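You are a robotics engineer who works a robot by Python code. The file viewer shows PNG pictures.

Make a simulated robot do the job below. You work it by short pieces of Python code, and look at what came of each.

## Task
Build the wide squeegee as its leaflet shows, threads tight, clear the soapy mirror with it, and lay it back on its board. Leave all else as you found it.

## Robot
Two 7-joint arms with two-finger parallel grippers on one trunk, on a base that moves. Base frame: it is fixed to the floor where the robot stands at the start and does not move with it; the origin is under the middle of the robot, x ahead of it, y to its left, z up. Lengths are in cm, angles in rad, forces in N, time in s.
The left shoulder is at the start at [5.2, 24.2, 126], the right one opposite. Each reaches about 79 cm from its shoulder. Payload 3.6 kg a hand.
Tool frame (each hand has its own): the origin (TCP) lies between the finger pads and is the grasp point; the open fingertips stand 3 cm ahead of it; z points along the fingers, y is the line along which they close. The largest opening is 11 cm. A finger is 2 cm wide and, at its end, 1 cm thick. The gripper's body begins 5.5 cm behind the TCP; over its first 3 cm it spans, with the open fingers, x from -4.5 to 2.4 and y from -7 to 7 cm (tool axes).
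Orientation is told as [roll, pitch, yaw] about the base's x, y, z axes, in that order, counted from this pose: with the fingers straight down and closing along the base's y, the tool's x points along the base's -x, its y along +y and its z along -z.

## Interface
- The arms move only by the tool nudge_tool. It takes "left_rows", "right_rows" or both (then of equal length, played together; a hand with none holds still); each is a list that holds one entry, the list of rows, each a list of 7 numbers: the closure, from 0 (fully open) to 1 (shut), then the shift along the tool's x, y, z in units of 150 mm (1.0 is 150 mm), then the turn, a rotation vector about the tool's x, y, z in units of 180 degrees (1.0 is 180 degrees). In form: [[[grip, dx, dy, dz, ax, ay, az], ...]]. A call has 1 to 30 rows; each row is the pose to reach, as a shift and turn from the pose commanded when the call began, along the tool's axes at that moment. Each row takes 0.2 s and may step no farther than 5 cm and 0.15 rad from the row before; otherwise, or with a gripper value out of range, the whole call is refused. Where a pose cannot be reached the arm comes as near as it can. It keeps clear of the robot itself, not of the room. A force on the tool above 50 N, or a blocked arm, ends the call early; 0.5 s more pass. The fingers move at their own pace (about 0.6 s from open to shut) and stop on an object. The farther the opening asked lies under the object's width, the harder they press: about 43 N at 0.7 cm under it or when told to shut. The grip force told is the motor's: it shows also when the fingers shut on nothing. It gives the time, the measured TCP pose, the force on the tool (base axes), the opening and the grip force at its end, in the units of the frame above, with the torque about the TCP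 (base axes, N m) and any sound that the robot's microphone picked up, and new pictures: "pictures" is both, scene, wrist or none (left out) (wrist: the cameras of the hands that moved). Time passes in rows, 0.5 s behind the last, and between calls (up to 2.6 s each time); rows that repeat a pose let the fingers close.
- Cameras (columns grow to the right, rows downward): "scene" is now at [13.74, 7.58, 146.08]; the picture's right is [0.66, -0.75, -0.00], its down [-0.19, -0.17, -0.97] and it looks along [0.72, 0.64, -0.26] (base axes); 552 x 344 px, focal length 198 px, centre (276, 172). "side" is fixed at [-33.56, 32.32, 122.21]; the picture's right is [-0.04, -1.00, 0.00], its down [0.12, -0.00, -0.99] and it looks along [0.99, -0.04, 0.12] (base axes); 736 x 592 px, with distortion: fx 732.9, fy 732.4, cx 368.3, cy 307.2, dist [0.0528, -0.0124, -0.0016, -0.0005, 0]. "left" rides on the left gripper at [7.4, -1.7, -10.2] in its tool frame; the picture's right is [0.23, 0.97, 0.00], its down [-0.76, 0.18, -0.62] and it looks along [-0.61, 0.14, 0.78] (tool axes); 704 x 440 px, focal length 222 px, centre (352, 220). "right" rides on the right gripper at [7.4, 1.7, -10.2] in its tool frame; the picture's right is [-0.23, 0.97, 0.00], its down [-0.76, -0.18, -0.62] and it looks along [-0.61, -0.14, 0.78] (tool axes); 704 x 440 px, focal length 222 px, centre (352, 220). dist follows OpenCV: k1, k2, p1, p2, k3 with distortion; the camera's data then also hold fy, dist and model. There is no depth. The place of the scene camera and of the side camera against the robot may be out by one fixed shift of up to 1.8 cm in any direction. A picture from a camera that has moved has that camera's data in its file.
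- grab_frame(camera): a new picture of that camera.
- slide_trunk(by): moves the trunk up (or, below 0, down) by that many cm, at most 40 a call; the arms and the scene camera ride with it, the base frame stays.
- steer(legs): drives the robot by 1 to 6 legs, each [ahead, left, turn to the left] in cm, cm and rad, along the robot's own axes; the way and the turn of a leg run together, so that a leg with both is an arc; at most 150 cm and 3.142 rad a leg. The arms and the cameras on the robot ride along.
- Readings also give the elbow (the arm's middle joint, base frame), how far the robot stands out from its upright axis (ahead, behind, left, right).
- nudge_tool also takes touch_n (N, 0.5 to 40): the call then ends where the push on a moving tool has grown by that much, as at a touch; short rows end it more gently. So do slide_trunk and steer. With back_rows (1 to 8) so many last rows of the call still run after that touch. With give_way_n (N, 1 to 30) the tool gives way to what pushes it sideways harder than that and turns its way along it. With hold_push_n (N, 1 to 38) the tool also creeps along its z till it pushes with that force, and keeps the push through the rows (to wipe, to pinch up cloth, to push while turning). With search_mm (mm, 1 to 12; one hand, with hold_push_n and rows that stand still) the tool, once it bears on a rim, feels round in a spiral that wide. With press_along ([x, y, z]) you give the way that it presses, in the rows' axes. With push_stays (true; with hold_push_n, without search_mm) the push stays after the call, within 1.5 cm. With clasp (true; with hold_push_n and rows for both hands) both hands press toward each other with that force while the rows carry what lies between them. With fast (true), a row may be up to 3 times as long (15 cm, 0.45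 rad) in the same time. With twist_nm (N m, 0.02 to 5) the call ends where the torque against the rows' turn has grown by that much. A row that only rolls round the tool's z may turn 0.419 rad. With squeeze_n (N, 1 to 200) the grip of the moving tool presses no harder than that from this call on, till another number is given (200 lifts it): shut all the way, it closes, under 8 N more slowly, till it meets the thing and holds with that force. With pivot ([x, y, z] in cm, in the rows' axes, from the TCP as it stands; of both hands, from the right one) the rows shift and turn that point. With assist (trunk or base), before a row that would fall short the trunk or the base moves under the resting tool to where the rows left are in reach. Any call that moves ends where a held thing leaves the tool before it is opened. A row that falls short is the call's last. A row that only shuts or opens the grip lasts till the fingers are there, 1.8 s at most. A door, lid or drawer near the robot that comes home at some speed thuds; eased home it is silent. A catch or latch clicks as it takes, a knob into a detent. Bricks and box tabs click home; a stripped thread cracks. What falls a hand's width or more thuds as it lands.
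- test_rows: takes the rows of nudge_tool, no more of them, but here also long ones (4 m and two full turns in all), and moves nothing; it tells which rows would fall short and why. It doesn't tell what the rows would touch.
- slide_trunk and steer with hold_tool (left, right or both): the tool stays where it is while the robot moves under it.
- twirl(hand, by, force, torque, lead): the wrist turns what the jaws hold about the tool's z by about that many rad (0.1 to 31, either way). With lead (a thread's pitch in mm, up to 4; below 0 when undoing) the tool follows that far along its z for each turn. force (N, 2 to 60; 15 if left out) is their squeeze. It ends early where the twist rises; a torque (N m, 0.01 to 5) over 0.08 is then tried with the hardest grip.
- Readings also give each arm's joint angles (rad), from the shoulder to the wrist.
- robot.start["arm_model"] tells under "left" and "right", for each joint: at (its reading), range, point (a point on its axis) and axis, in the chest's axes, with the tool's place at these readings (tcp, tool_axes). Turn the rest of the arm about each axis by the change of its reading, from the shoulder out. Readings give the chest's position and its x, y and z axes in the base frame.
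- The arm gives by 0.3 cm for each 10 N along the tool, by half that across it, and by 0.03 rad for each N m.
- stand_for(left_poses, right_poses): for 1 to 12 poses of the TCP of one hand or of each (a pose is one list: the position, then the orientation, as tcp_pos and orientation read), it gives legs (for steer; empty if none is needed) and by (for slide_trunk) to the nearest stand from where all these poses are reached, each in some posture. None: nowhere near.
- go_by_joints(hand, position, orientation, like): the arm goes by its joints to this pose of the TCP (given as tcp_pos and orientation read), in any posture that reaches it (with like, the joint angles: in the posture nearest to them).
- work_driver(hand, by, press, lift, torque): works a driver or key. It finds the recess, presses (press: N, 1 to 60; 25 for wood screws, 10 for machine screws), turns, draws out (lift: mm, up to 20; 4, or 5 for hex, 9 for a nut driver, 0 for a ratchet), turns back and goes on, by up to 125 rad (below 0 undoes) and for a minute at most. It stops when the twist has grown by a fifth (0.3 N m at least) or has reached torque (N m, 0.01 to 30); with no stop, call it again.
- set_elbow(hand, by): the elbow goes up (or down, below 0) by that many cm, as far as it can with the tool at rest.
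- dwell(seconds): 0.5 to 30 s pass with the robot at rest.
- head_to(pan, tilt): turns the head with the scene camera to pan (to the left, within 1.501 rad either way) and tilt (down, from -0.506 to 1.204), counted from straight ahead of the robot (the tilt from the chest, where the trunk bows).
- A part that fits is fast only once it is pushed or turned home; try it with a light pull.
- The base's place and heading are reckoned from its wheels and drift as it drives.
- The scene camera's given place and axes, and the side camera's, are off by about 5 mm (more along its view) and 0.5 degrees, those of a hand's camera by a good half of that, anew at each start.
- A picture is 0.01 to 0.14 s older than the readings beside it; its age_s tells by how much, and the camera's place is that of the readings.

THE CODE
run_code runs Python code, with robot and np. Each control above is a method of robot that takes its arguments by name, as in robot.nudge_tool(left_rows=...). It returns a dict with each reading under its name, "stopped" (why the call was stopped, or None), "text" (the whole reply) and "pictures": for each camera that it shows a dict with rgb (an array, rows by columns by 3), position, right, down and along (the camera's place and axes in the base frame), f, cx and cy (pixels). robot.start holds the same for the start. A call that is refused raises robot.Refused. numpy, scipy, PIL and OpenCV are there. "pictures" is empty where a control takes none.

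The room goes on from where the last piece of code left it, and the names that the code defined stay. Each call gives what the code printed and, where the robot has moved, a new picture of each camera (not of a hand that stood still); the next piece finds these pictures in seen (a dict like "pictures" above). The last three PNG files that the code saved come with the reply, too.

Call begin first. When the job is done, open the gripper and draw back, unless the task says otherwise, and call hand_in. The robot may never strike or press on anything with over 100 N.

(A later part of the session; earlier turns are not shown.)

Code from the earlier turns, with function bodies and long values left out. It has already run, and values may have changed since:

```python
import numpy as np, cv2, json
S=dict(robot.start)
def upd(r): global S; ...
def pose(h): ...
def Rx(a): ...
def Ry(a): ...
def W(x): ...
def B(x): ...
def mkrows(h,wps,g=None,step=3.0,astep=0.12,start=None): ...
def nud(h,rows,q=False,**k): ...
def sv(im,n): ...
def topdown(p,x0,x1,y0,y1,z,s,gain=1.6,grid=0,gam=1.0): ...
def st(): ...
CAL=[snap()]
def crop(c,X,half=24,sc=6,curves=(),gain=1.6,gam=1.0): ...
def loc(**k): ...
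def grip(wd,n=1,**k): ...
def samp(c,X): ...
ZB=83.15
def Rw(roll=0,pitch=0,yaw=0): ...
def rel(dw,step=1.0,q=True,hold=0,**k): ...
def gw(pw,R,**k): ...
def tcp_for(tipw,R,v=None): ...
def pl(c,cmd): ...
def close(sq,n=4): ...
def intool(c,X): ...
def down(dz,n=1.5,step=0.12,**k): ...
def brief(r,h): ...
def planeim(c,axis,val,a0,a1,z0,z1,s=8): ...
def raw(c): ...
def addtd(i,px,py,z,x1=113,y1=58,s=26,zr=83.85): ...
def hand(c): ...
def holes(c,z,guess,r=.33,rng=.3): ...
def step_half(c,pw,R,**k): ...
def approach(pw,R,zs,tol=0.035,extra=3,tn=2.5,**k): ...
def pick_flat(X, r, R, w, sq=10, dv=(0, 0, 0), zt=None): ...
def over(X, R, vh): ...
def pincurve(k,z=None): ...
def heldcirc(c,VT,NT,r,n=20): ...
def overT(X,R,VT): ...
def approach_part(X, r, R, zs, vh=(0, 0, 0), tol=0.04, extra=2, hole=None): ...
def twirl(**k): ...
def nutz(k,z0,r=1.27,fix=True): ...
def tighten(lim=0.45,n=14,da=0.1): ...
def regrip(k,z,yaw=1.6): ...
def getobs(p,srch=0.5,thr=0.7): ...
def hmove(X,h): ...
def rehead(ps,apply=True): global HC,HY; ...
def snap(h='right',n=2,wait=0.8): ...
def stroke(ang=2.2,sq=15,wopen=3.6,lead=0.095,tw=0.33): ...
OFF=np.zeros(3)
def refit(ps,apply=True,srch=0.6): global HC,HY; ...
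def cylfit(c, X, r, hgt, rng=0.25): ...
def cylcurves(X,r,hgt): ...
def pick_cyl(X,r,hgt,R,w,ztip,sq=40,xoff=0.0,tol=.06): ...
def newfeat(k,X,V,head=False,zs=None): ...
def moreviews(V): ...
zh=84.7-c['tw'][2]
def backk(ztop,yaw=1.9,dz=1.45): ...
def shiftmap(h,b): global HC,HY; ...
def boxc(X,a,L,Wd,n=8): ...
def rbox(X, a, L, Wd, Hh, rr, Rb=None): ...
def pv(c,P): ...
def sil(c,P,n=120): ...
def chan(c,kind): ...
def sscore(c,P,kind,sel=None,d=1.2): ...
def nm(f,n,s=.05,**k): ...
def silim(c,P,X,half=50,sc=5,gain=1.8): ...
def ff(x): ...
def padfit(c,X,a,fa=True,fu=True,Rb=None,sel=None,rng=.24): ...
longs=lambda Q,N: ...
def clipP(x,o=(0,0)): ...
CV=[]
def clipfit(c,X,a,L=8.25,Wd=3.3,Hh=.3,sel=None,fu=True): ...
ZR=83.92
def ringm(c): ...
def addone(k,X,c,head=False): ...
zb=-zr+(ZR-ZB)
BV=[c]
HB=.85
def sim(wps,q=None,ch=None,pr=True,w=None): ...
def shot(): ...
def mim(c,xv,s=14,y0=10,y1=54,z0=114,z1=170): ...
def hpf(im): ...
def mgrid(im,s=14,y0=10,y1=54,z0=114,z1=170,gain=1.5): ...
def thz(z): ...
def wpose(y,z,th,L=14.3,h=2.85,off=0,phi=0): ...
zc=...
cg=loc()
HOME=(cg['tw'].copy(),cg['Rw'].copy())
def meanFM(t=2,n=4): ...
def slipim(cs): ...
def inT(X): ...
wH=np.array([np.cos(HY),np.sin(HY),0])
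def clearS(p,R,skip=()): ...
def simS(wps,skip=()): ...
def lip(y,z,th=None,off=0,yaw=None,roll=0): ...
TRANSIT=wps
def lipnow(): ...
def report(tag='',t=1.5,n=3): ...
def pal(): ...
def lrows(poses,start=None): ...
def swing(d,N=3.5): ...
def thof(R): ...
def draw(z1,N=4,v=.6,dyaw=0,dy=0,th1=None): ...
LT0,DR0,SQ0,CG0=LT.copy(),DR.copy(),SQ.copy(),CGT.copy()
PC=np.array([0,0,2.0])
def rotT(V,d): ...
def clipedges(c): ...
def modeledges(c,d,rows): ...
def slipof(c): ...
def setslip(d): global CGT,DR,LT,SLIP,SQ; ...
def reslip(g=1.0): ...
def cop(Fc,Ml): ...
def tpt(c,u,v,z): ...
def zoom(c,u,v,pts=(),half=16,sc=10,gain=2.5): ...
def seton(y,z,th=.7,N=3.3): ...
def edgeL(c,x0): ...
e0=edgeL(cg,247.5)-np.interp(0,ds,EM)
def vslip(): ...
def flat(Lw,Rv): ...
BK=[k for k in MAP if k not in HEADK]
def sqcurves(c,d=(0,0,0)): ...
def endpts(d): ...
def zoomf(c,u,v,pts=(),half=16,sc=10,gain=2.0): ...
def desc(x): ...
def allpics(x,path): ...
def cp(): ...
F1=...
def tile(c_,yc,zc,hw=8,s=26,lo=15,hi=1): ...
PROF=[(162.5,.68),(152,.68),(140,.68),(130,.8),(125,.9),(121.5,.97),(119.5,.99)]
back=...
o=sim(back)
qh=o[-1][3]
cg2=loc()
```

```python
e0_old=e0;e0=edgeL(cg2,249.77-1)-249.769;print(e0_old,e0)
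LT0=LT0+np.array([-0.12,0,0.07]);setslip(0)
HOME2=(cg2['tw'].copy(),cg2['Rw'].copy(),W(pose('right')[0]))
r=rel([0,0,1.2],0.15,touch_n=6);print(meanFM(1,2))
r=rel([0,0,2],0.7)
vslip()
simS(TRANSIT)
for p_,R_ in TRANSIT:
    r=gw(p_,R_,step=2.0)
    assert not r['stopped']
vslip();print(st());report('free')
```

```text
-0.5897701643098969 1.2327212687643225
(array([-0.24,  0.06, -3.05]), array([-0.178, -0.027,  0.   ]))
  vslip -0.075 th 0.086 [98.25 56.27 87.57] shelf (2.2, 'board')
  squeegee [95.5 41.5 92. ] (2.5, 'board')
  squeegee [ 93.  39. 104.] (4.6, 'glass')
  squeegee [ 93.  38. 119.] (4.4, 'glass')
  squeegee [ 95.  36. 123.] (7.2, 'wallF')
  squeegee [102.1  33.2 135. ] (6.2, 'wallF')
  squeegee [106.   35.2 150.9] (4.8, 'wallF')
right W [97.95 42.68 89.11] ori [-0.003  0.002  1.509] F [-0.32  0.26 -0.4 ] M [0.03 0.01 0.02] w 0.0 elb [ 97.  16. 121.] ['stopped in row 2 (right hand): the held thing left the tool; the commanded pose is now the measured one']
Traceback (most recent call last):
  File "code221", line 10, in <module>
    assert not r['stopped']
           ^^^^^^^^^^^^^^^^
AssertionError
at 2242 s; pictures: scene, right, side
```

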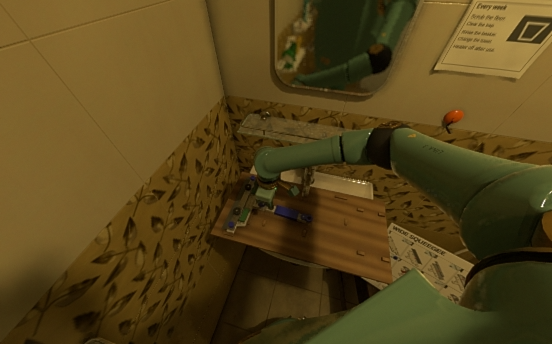

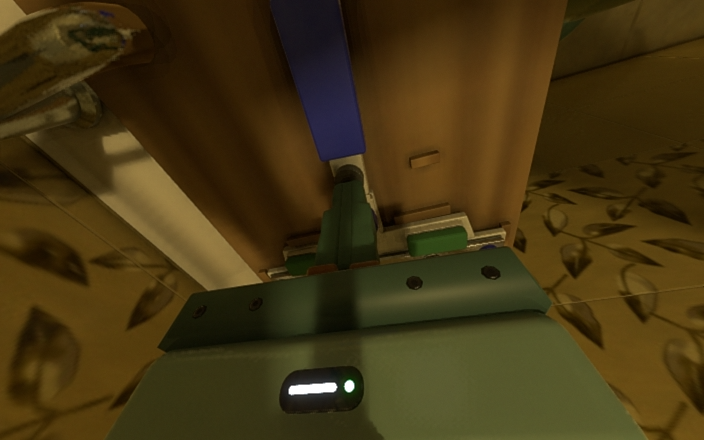

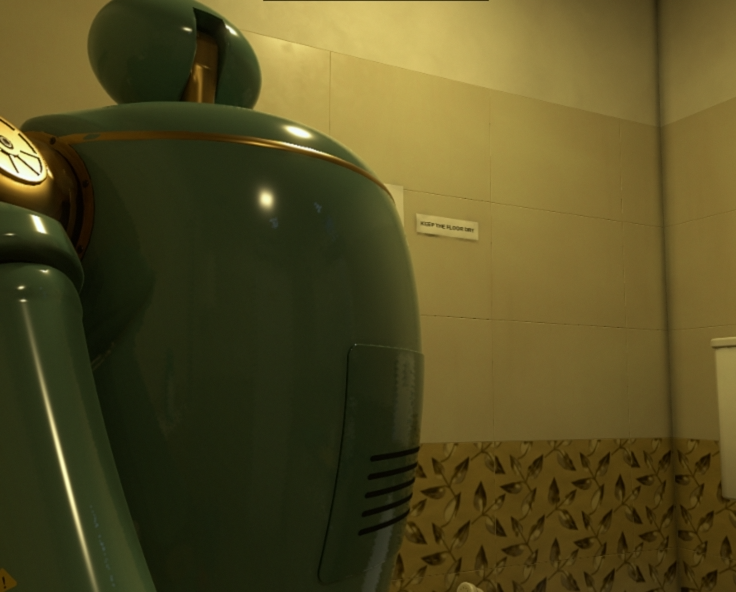

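```python
print(wH, r['text'])
r=rel([0,0,3],1.0,touch_n=3)
grip(5.0,4)
gw([97.68,41.86,97.5],Rw(0,0,1.195),step=2.0)
F3=loc(keys=BK)
sv(np.hstack([topdown(x_,84,114,24,60,83.8,20,gain=1.8,grid=2,gam=.8) for x_ in [F1,F3]]),'a')
sv(np.hstack([cv2.resize(np.clip(x_['rgb'][0:300,200:560]*1.8,0,255).astype('u1'),None,fx=2,fy=2,interpolation=cv2.INTER_CUBIC) for x_ in (F1,F3)]),'b')
```

```text
[ 1.    -0.014  0.   ] t: 2242.4
left_tcp_pos: [3.01, 47.44, 59.18]
left_orientation: [0.04, 0.073, 2.629]
left_force: [-0.2, 0.4, 0.8]
left_moment: [-0.02, -0.01, 0.01]
left_gripper_width: 11.0
left_finger_force: 0.1
left_joint angles: [-0.562, 0.063, 0.148, 0.775, 0.812, -0.349, 0.761]
left_elbow: [5.42, 45.33, 106.71]
right_tcp_pos: [70.44, 80.33, 89.11]
right_orientation: [-0.003, 0.002, 1.949]
right_force: [-0.4, 0.1, -0.4]
right_moment: [0.02, 0.02, 0.02]
right_gripper_width: 0.0
right_finger_force: 29.2
right_joint angles: [1.145, 0.552, -1.677, 1.379, 1.6, -1.372, 0.52]
right_elbow: [80.62, 56.11, 120.82]
right joints allow a turn about the tool's z of: [2.443, -3.491]
trunk travel left (down, up): [-45.3, 31.1]
robot x, y, heading: [34.27, 45.29, 1.154]
stands out: [52.2, 30.3, 36.7, 45.0]
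chest position: [35.01, 47.03, 133.93]
chest axes: [[0.4028, 0.9141, -0.0467], [-0.9151, 0.4032, -0.0001], [0.0187, 0.0428, 0.9989]]
head pan, tilt: [-0.449, 0.848]
stopped in row 2 (right hand): the held thing left the tool; the commanded pose is now the measured one
loc [97.59 42.02 97.56] [-0.004 -0.002  1.197] read [97.44 41.97 97.57] n 6 / 6 med 0.3
at 2247 s; pictures: scene, right, side, a.png, b.png
```

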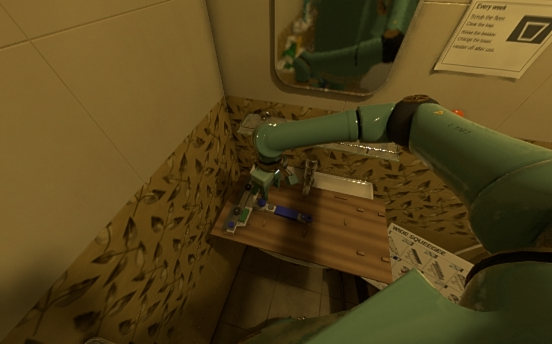

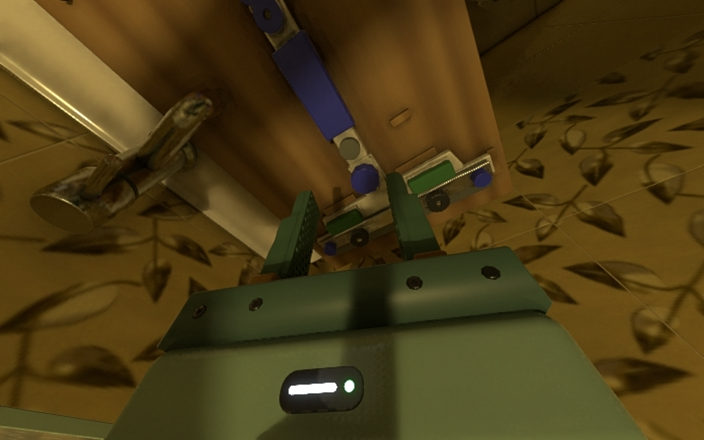

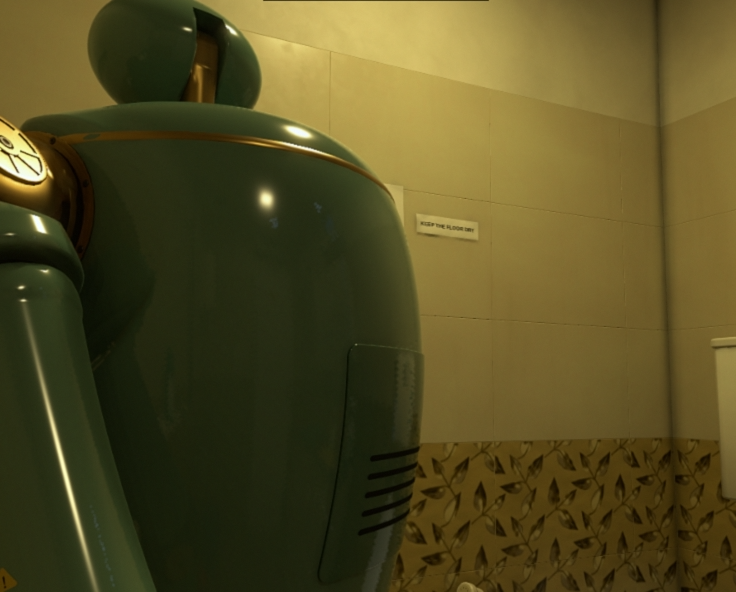

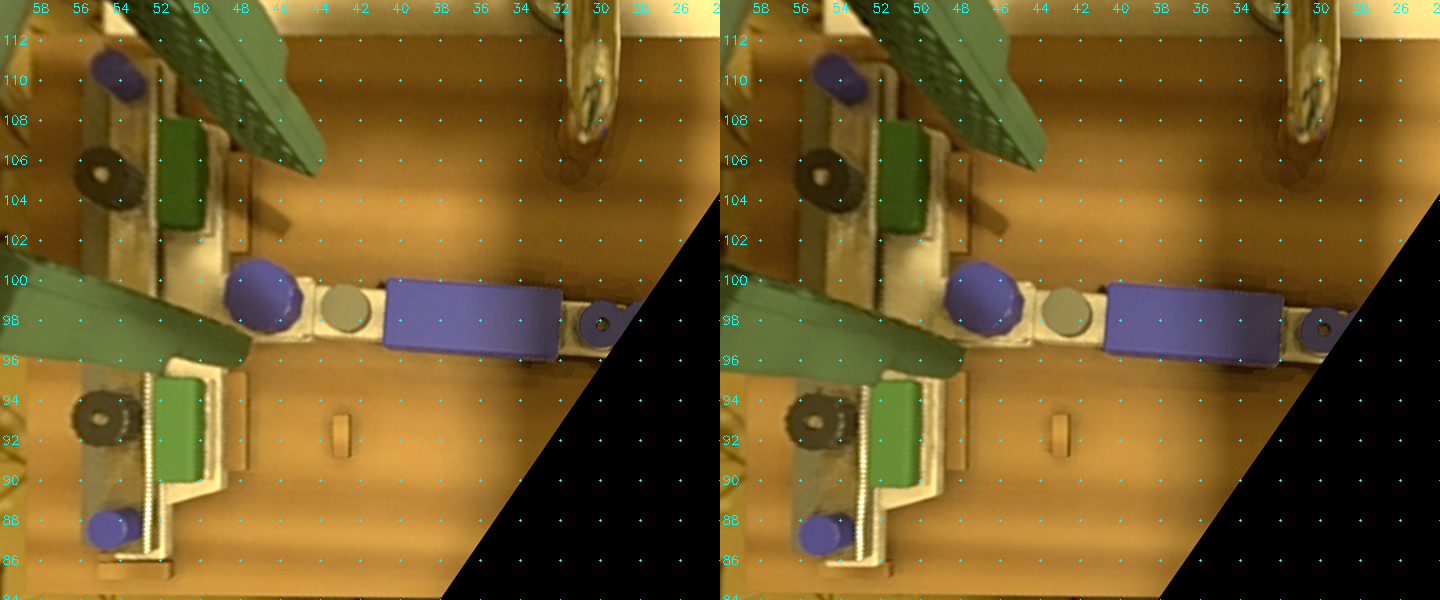

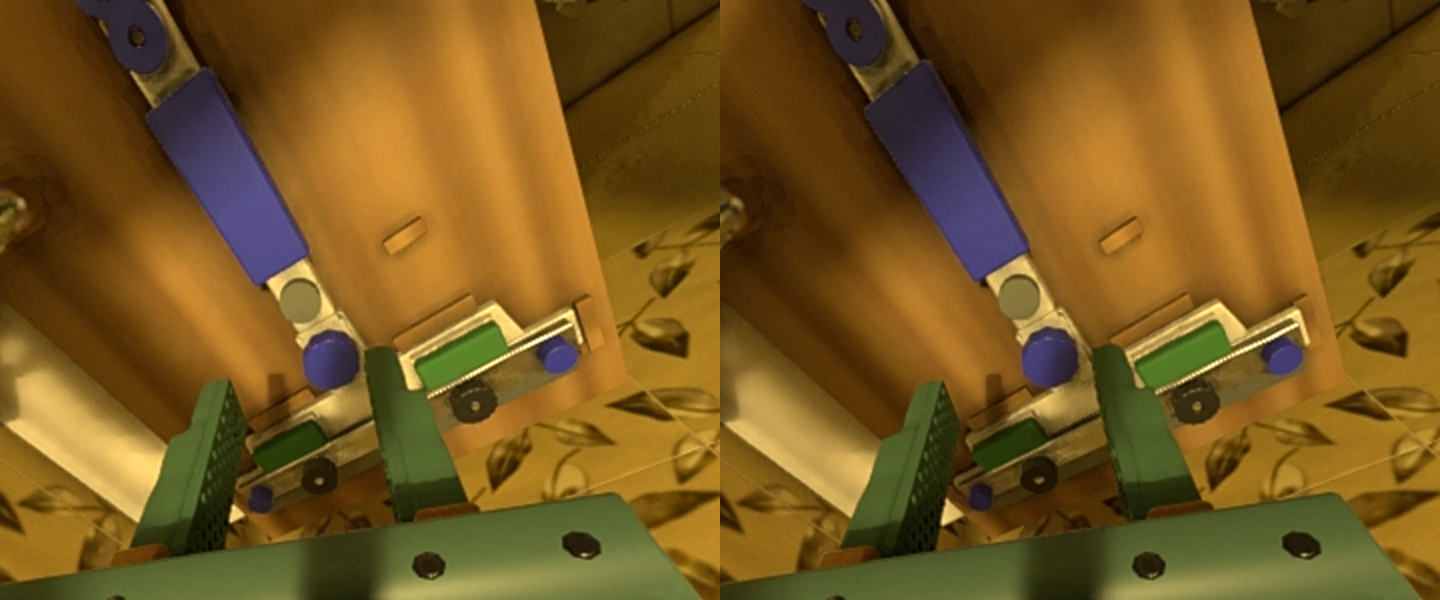

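```python
print(PC, HB, ZB, zh, ZR, zb, zc)
for n_ in ['HVs','H3','BV','vr','vc','CV','h0','h1','hs','hp','ha','H0','gp','hw','hk','vk','vw']:
    print(n_,desc(globals()[n_]))
def big(c_,X,half=70,sc=5,gain=2.0): return crop(c_,X,half,sc,gain=gain,gam=.85)
sv(np.hstack([cv2.resize(np.clip(255*(x_['rgb'][110:300,0:280]*1.6/255)**.85,0,255).astype('u1'),None,fx=2.5,fy=2.5,interpolation=cv2.INTER_CUBIC) for x_ in (CAL[19],CAL[18])]),'a')
```

```text
[0. 0. 2.] 0.85 83.15 -1.5135161578546956 83.92 2.914239654091915 145
HVs ['pic@[ 97.8  30.3 101.5]', 'pic@[ 94.9  29.4 101.7]', 'pic@[ 91.8  30.  101.6]']
H3 ['pic@[ 94.9  29.4 101.7]', 'pic@[ 97.8  30.3 101.5]', 'pic@[ 91.8  30.  101.6]']
BV ['pic@[ 94.6  22.5 101.4]', 'pic@[ 86.6  23.6 101.6]', 'pic@[ 85.4  27.  100.1]']
vr ndarray
vc ndarray
CV ['pic@[ 93.1  16.2 101.6]', 'pic@[ 95.4  19.5 101.4]', 'pic@[ 90.2  18.7 101.6]']
h0 ndarray
h1 ['ndarray', 'float64', 'ndarray']
hs ndarray
hp ndarray
ha float64
H0 [['ndarray', 'float64'], ['ndarray', 'float64']]
gp ndarray
hw pic@[-8.   2.  10.6]
hk ndarray
vk ndarray
vw ndarray
at 2247 s; pictures: a.png
```

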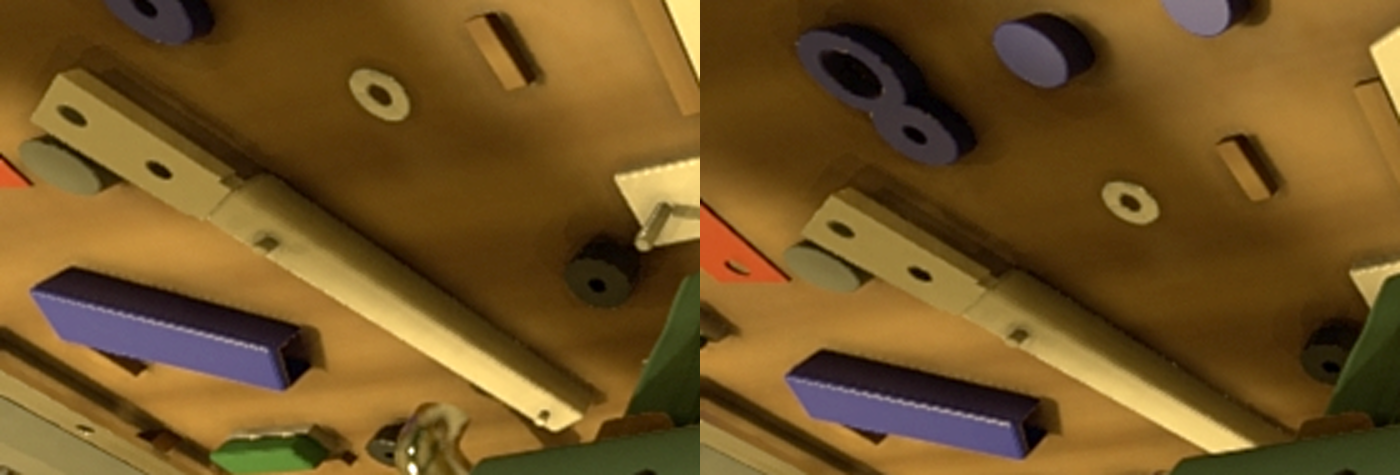

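```python
print('w first',cg['w'],'second',cg2['w'], W(cg['tcp']),W(cg2['tcp']),cg['tw'],cg2['tw'])
ims=[crop(c_,[97.5,28.3,84],32,7,gain=2.0,gam=.85) for c_ in CV]
ims2=[crop(c_,[98.3,43,84],32,7,gain=2.0,gam=.85) for c_ in BV]
sv(np.vstack([np.hstack(ims),np.hstack(ims2)]),'a')
```

```text
w first 2.31 second 2.29 [98.04 42.7  85.96] [97.97 42.51 86.06] [98.057 42.686 85.974] [98.076 42.604 86.068]
at 2247 s; pictures: a.png
```

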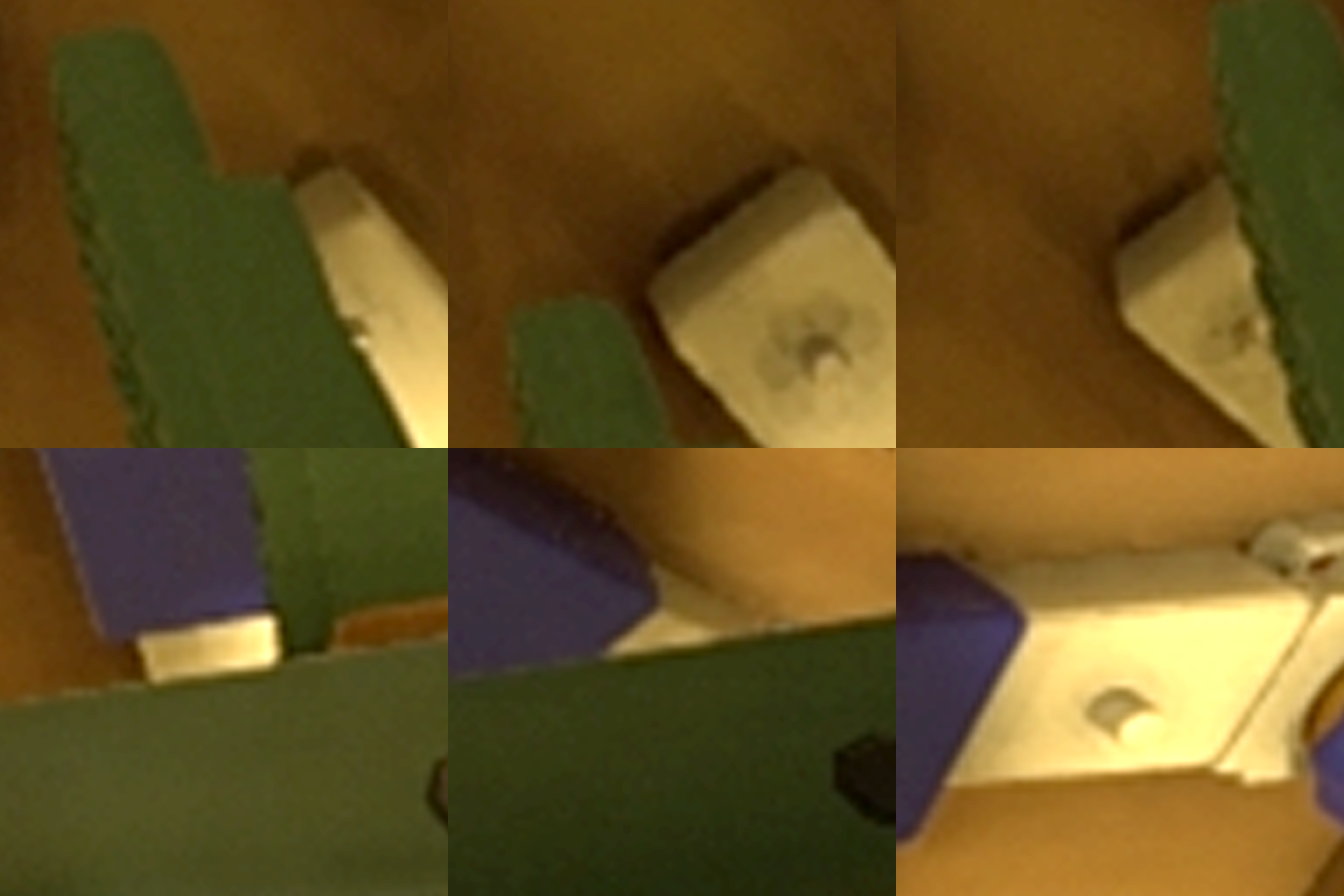

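```python
RG=Rx(0.012)@Ry(0.022)@HOME[1]
gw([97.9,42.85,92],RG,step=2.0)
c=approach([97.88,42.85],RG,[89,87.3,86.4],tol=0.08,extra=1,keys=BK)
grip(3.8,3)
r=down(0.55,n=2.0,step=0.08)
print(meanFM(1,2),W(pose('right')[0]+OFF))
c=loc(keys=BK)
sv(cv2.resize(np.clip(c['rgb'][0:290,220:560]*2.2,0,255).astype('u1'),None,fx=3,fy=3,interpolation=cv2.INTER_CUBIC),'a')
```

```text
z 88.93 err [-0.178  0.135] [-0.002 -0.001 -0.001] n 2 F [ 0.18 -0.09  1.3 ]
 z 87.32 err [-0.021  0.054] [-0.002 -0.002  0.   ] n 1 F [ 0.64 -0.52  0.3 ]
 z 86.42 err [ 0.028 -0.062] [-0.002 -0.002 -0.001] n 1 F [-0.45 -0.01  0.9 ]
right W [97.73 42.88 85.88] ori [ 0.019 -0.005  1.505] F [-1.05 -0.83  1.9 ] M [-0.06 -0.01 -0.03] w 3.8 elb [ 96.  17. 119.] ["stopped in row 7 (right hand): the force on the tool changed by as much as was asked; the commanded pose now lies on the row's line, as far along as the tool got"]
(array([-0.76, -0.32,  0.74]), array([-0.009, -0.018,  0.005])) [97.74 42.87 85.88]
loc [97.75 42.85 85.93] [ 0.019 -0.004  1.504] read [97.74 42.87 85.88] n 1 / 1 med 0.1
at 2260 s; pictures: scene, right, side, a.png
```

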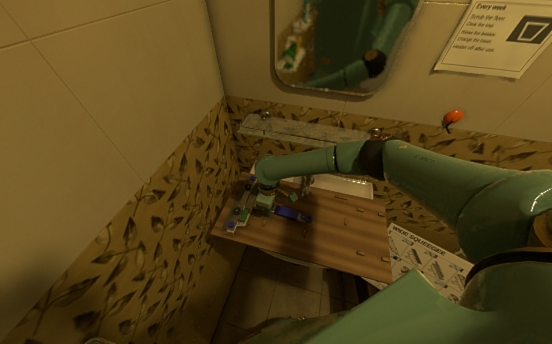

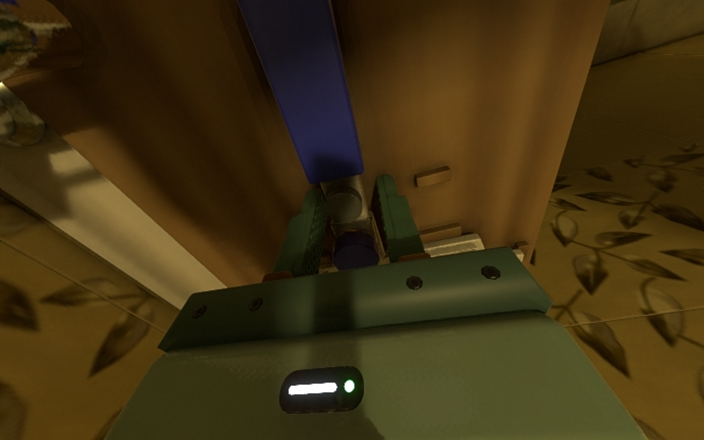

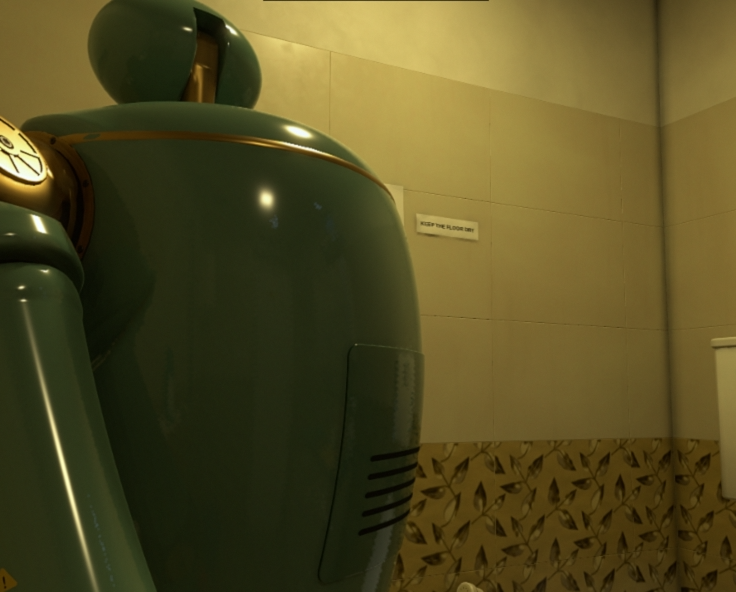

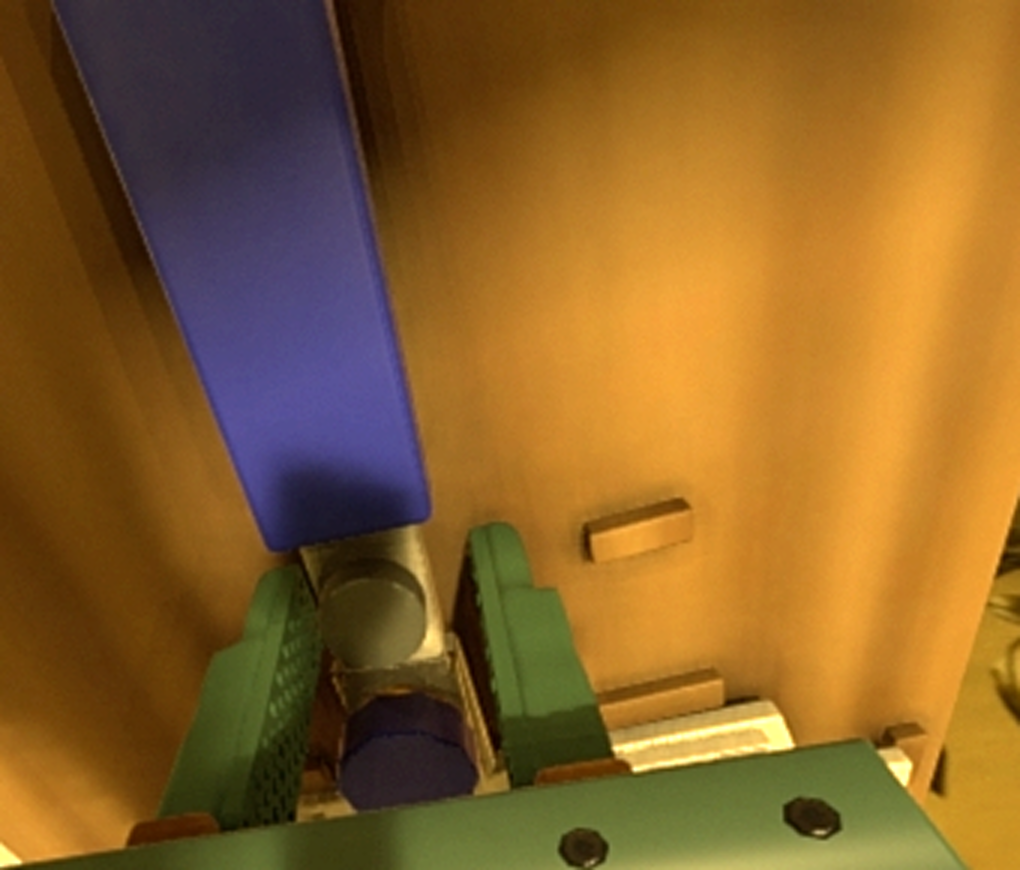

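```python
rel([0.25,0,0.0],0.1)
print(meanFM(1,2),W(pose('right')[0]+OFF))
close(200,6)
print(meanFM(1,2))
cg3=loc(keys=BK)
def feat(c_,ref=None):
    ref=cg3 if ref is None else ref
    a=chan(ref,'b').astype('f4');b=chan(c_,'b').astype('f4')
    out=[]
    for (u0,u1,v0,v1) in [(300,380,160,192)]:
        m=cv2.matchTemplate(b[v0-12:v1+12,u0-12:u1+12],a[v0:v1,u0:u1],cv2.TM_CCOEFF_NORMED);j,i=np.unravel_index(m.argmax(),m.shape)
        f=lambda l,c,r:(l-r)/(2*(l-2*c+r))
        out+=[i-12+(f(*m[j,i-1:i+2]) if 0<i<24 else 0),j-12+(f(*m[j-1:j+2,i]) if 0<j<24 else 0),m.max()]
    return np.round(out+[edgeL(c_,249)-edgeL(ref,249)],2)
rel([0,0,0.45],0.1,touch_n=8)
for i in range(6):
    F,M=meanFM(1.5,2);c_=shot();print(S['t'] if 't' in S else '',F,M,'w',S['right_gripper_width'],feat(c_))
sv(np.hstack([cv2.resize(np.clip(x_['rgb'][0:290,220:560]*2.2,0,255).astype('u1'),None,fx=2,fy=2,interpolation=cv2.INTER_CUBIC) for x_ in (cg3,c_)]),'a')
```

```text
(array([0.23, 0.2 , 0.12]), array([-0.002, -0.005, -0.02 ])) [97.98 42.76 86.04]
closed w 2.27 ff 43.0 F [-0.07 -0.85  0.3 ] None
(array([ 0.06, -0.33,  0.07]), array([-0.087, -0.103, -0.015]))
loc [98.14 42.78 86.05] [ 0.017 -0.003  1.504] read [98.01 42.77 86.03] n 1 / 1 med 0.1
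2269.2 [-0.05 -0.11 -3.22] [-0.163 -0.017  0.005] w 2.27 [ 0.06 -0.    1.    0.01]
2271.7 [-0.29 -0.23 -3.18] [-0.159  0.025 -0.005] w 2.27 [ 0.06 -0.01  1.    0.01]
2274.1 [-0.42  0.06 -3.08] [-0.153  0.028  0.   ] w 2.27 [ 0.07  0.01  1.   -0.04]
2276.4 [ 0.16 -0.3  -3.16] [-0.15  -0.012  0.005] w 2.27 [ 0.07  0.03  1.   -0.04]
2278.8 [-0.04 -0.16 -3.32] [-0.174 -0.018  0.015] w 2.27 [ 0.06  0.02  1.   -0.02]
2281.2 [ 0.05  0.22 -3.4 ] [-0.163 -0.006  0.01 ] w 2.27 [ 0.06  0.02  1.   -0.08]
at 2281 s; pictures: scene, right, side, a.png
```

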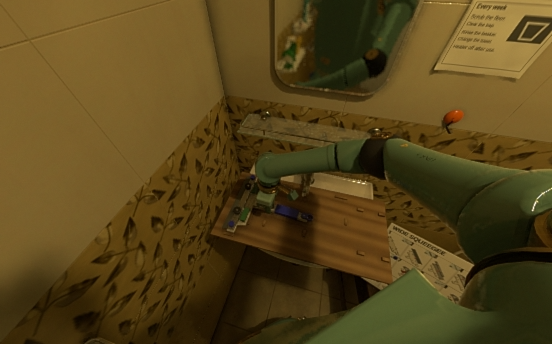

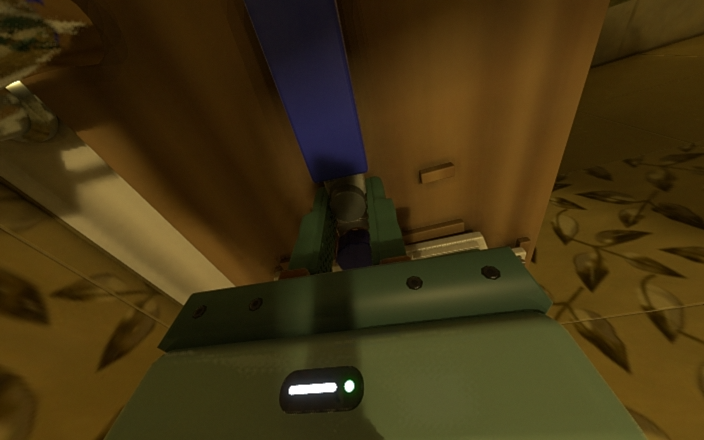

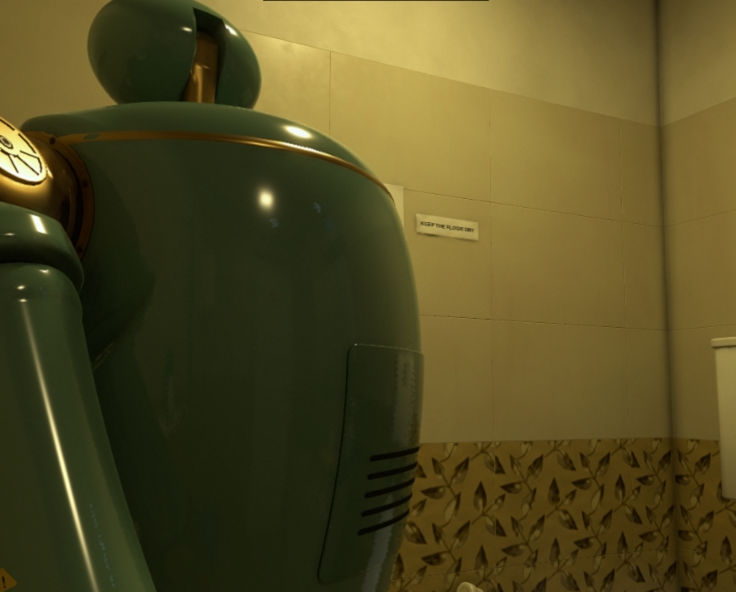

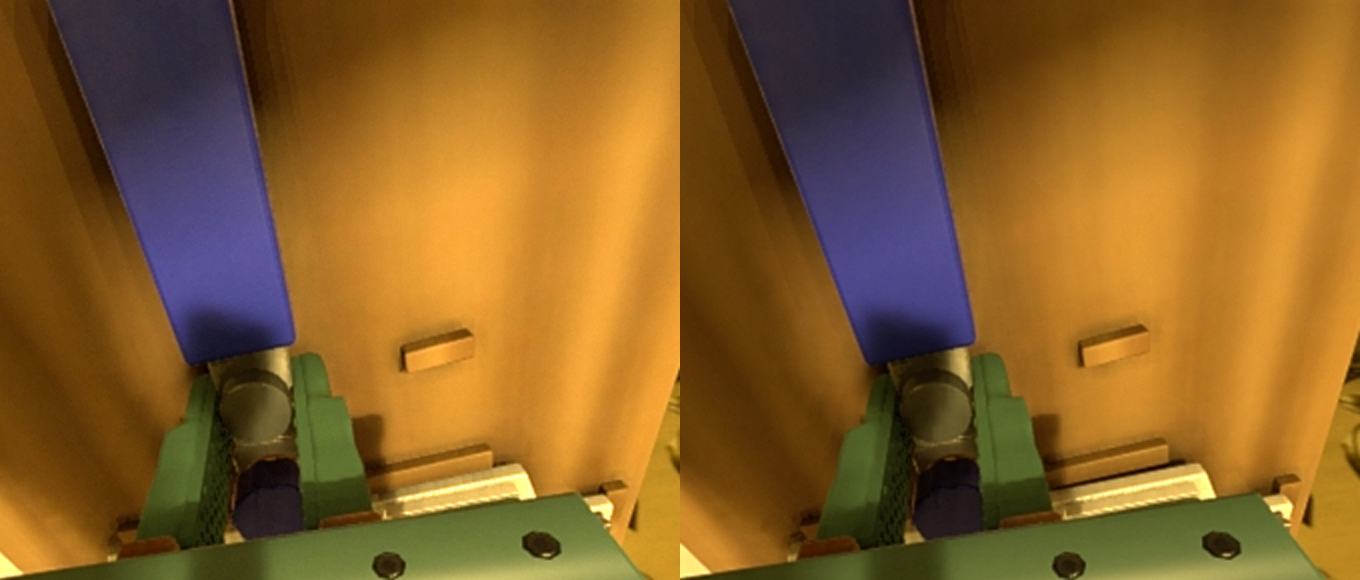

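```python
def chk(tag):
    F,M=meanFM(.6,1);c_=shot();f=feat(c_);print(tag,S['t'],F,M,'w',S['right_gripper_width'],f)
    assert S['right_gripper_width']>2 and abs(f[0])<1.0 and abs(f[1])<1.0 and f[2]>0.9
    return c_
r=rel([0,0,0.5],0.1);chk('up')
for k_ in range(2):
    p_,R_=pose('right')
    rows=mkrows('right',[(p_+B([0,0,1.0]),R_),(p_,R_),(p_+B([0,0,1.0]),R_),(p_,R_),(p_+B([-1,0,.3]),R_),(p_+B([0,-1,.3]),R_),(p_,R_)],None,2.0)
    r=nud('right',rows,q=True);assert not r['stopped'];chk('shake')
```

```text
up 2284.0 [-0.09 -0.19 -3.29] [-0.148  0.014 -0.01 ] w 2.27 [0.08 0.02 1.   0.01]
shake 2287.4 [-0.34 -0.06 -3.73] [-0.162  0.032  0.   ] w 2.27 [ 0.11  0.02  1.   -0.02]
shake 2291.2 [-0.3  -0.06 -2.82] [-0.157  0.019  0.03 ] w 2.27 [ 0.14  0.01  1.   -0.07]
at 2291 s; pictures: scene, right, side
```

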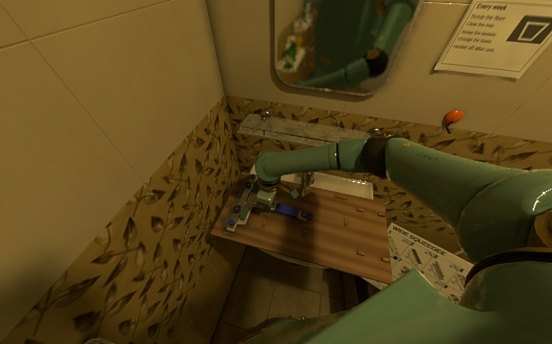

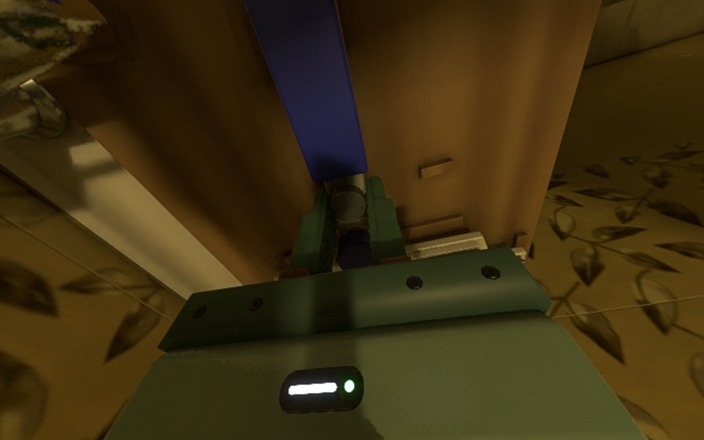

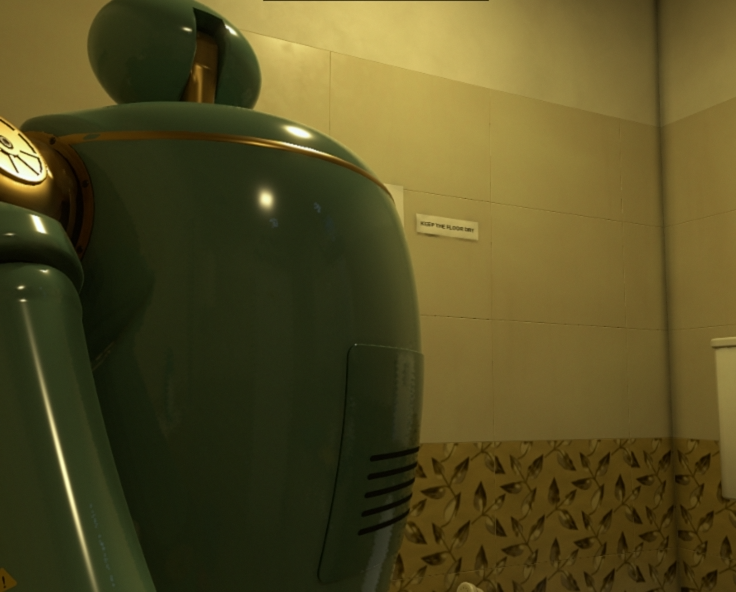

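```python
HOME3=(cg3['tw'].copy(),cg3['Rw'].copy())
r=rel([0,0,2],0.7);chk('lift2')
upd(robot.dwell(seconds=6));chk('wait')
LT0=LT0-np.array([-0.12,0,0.07])+np.array([0.08,0,-0.12]);setslip(0)
e0=edgeL(cg3,247)-249.769;print(e0)
for p_,R_ in TRANSIT[:2]:
    r=gw(p_,R_,step=1.2)
    assert not r['stopped'];chk(str(p_))
print(st())
```

```text
lift2 2293.6 [ 0.06 -0.36 -3.35] [-0.192 -0.009  0.01 ] w 2.27 [ 0.25 -0.09  0.99  0.2 ]
wait 2301.0 [ 0.03 -0.2  -3.4 ] [-0.129 -0.016 -0.03 ] w 2.27 [ 0.24 -0.08  0.99  0.26]
-2.5229888585585627
[95.5, 41.5, 92] 2303.7 [-0.15  0.15 -3.22] [-0.152  0.005 -0.01 ] w 2.27 [-0.27 -0.    0.99 -0.05]
[93, 39, 104] 2307.7 [-0.21 -0.11 -3.51] [-0.166  0.001  0.01 ] w 2.27 [-0.09  0.15  0.99 -0.26]
tcp [ 93.05  38.95 103.92] [ 0.002 -0.003  1.503] F [-0.32  0.26 -4.4 ] w 2.27 elb [ 99.76  11.18 128.43] q [ 1.4   0.77 -1.66  1.94  1.85 -1.68  0.92] (9.5, 'body', 'glass')
None
at 2308 s; pictures: scene, right, side
```

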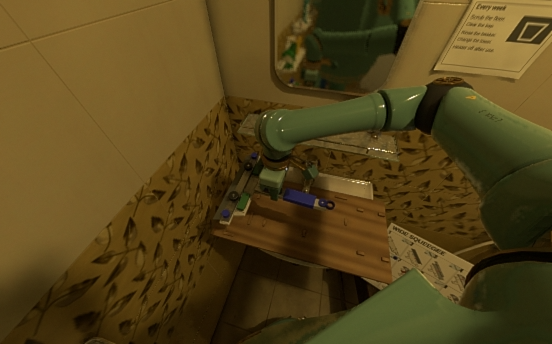

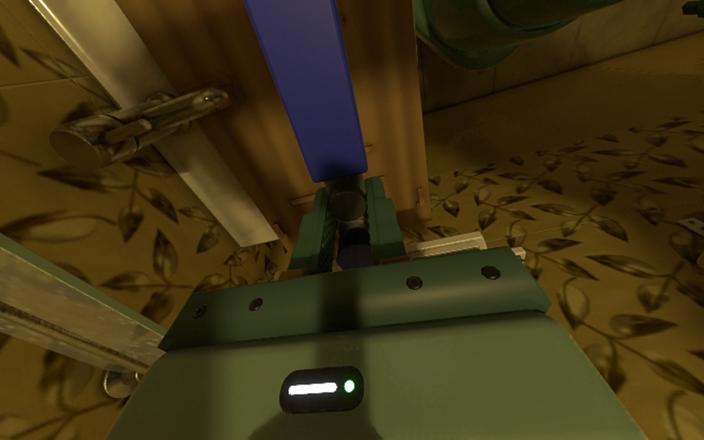

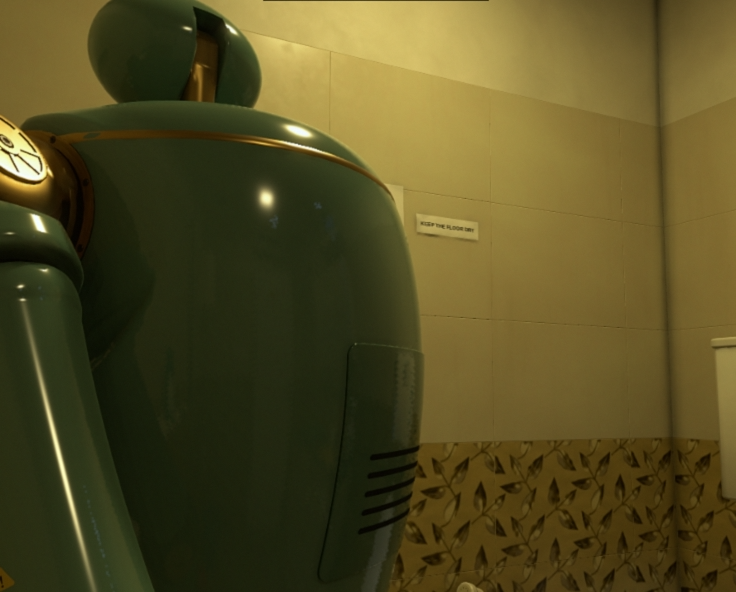

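```python
def chk2(tag):
    c_=shot();f=feat(c_);print(tag,S['t'],'w',S['right_gripper_width'],f)
    assert S['right_gripper_width']>2
    return c_
for p_,R_ in TRANSIT[2:]:
    r=gw(p_,R_,step=1.5,astep=0.07)
    assert not r['stopped'];chk2(str(p_))
vslip();report('free')
Fc,Ml,L=seton(39,162.3,th=.68,N=3.2)
c_=vslip();print(feat(c_))
```

```text
[93, 38, 119] 2311.2 w 2.27 [-0.06  0.22  0.99  0.76]
[95, 36, 123] 2315.1 w 2.27 [-0.44  0.49  0.96 -0.44]
[102.113  33.226 134.955] 2318.9 w 2.27 [ 0.26 -0.09  0.95  0.84]
[105.973  35.226 150.868] 2322.5 w 2.27 [-0.43  0.84  0.92  1.31]
  vslip -0.017 th 0.635 [116.    35.15 160.26] shelf (9.7, 'rail')
free lip [115.99  35.15 160.26] blade yaw -0.0041 roll -0.0043 Fc [-0.1  0.2 -0.4] M [ 0.01  0.15 -0.  ] M about lip [ 0.02  0.   -0.02] cop y -7.4 w 2.27
right W [109.79  39.24 153.61] ori [ 0.064 -0.866 -0.09 ] F [-1.07 -0.16 -3.4 ] M [-0.04  0.11 -0.04] w 2.27 elb [ 93.  13. 154.] ["stopped in row 13 (right hand): the force on the tool changed by as much as was asked; the commanded pose now lies on the row's line, as far along as the tool got"]
press lip [120.4   39.08 162.45] blade yaw -0.0074 roll 0.0032 Fc [-3.5 -0.5 -1.1] M [ 0.06 -0.02 -0.08] M about lip [ 0.    0.05 -0.02] cop y -0.4 w 2.27
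  vslip -0.016 th 0.680 [120.41  39.08 162.44] shelf (6.4, 'rail')
[-0.79  1.26  0.93  1.3 ]
at 2334 s; pictures: scene, right, side
```

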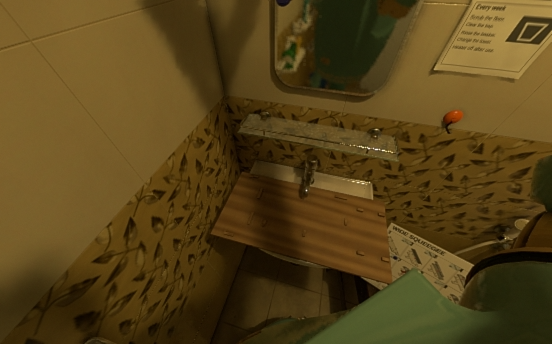

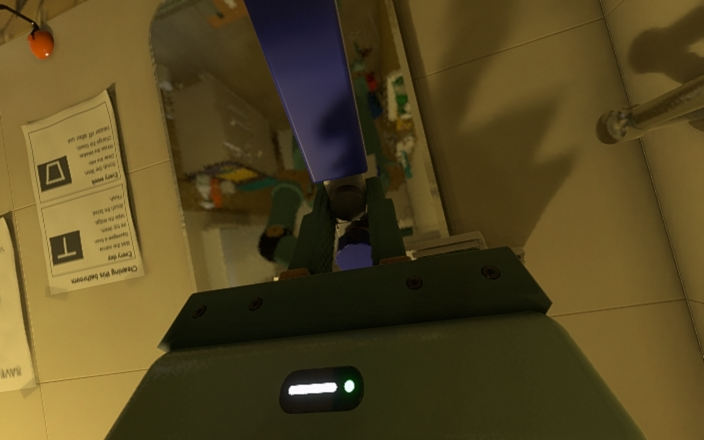

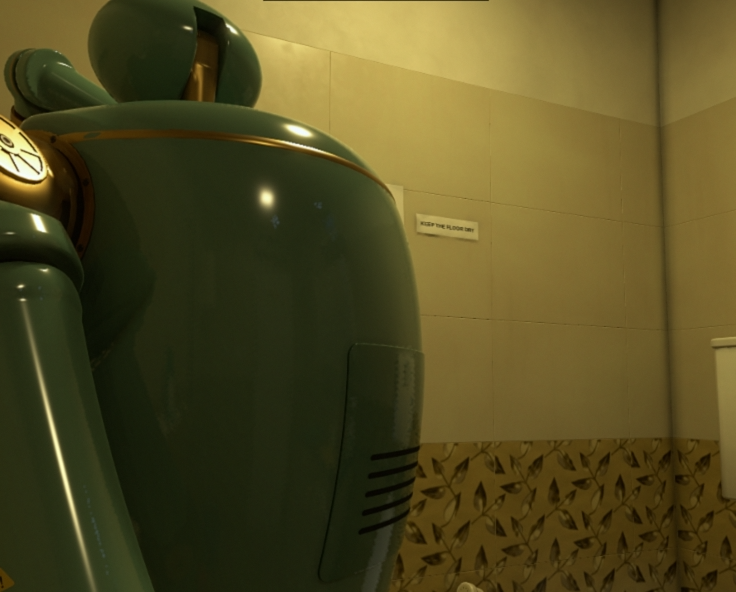

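```python
Fc,Ml,L=draw(151,N=3.3,v=.6,th1=.68);c_=vslip();print(feat(c_))
k=cop(Fc,Ml)
Fc,Ml,L=draw(141,N=3.3,v=.6,th1=.68,dyaw=float(np.clip((k-1)*.0006,-.005,.005)));c_=vslip();print(feat(c_))
```

```text
to 151.0 th 0.68 lip [120.45  39.04 151.1 ] blade yaw -0.0114 roll 0.0004 Fc [-2.   0.   0.9] M [-0.08 -0.13 -0.18] M about lip [-0.09  0.02 -0.18] cop y -8.9 w 2.27
  vslip -0.040 th 0.652 [120.18  39.06 151.33] shelf (5.7, 'rail')
[-1.44  0.71  0.89  3.23]
to 141.0 th 0.68 lip [120.39  39.02 140.97] blade yaw -0.0141 roll 0.0011 Fc [-1.9 -0.3  0.1] M [-0.01 -0.02 -0.02] M about lip [-0.04  0.05  0.02] cop y 0.9 w 2.27
  vslip -0.055 th 0.667 [120.26  39.01 141.08] shelf (9.4, 'rail')
[-0.65  0.24  0.92  4.34]
at 2347 s; pictures: scene, right, side
```

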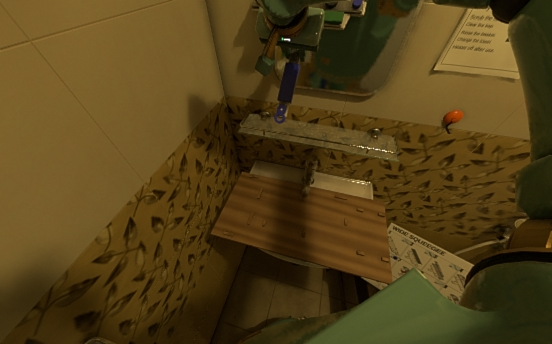

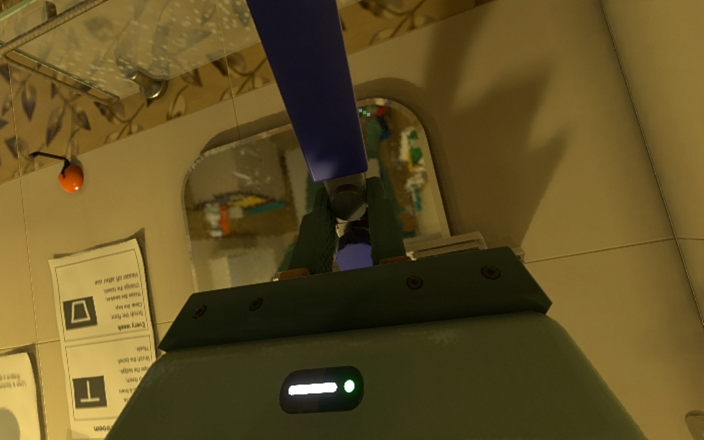

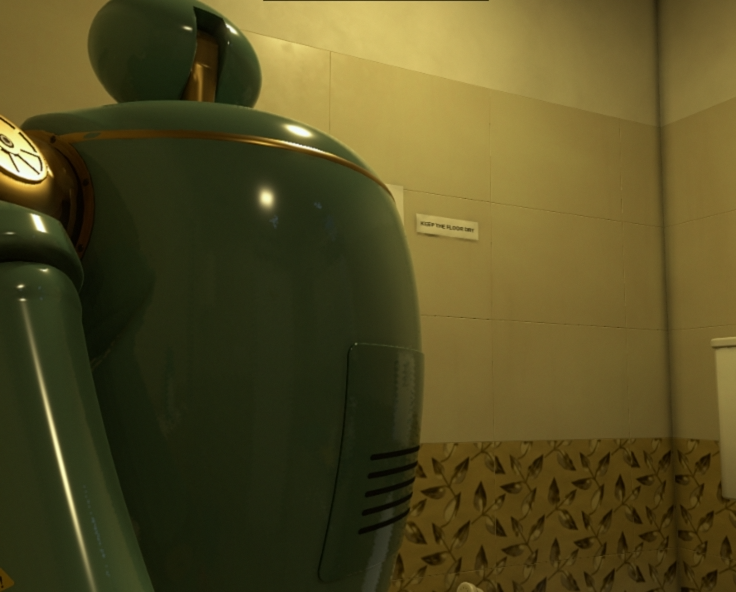

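```python
r=nud('right',[[1,0,0,0,0,0,0]]*6,q=True,hold_push_n=3.6,press_along=pal());Fc,Ml,L=report('press')
k=cop(Fc,Ml)
if abs(k-1.5)>2: Fc,Ml,L=swing(float(np.clip((k-1.5)*.0007,-.005,.005)),3.6)
Fc,Ml,L=draw(127.3,N=3.7,v=.46,th1=.72,dyaw=-0.001);c_=vslip();print(feat(c_))
```

```text
press lip [120.25  38.97 141.1 ] blade yaw -0.0179 roll -0.0015 Fc [-4.3  0.7 -1.1] M [-0.02 -0.11 -0.11] M about lip [ 0.03  0.03 -0.16] cop y -3.7 w 2.27
swing -0.004 lip [120.27  39.   141.11] blade yaw -0.0184 roll 0.0000 Fc [-3.8 -0.9 -1.1] M [ 0.06 -0.06 -0.07] M about lip [-0.04  0.05  0.04] cop y 1.0 w 2.27
to 127.3 th 0.71 lip [120.62  39.   127.28] blade yaw -0.0211 roll -0.0047 Fc [-2.7  0.   1.2] M [ 0.   -0.24 -0.04] M about lip [-0.   -0.01 -0.03] cop y -0.9 w 2.27
  vslip -0.050 th 0.718 [120.66  39.   127.24] shelf (3.8, 'glass')
[ 0.41 -1.98  0.95  3.99]
at 2361 s; pictures: scene, right, side
```

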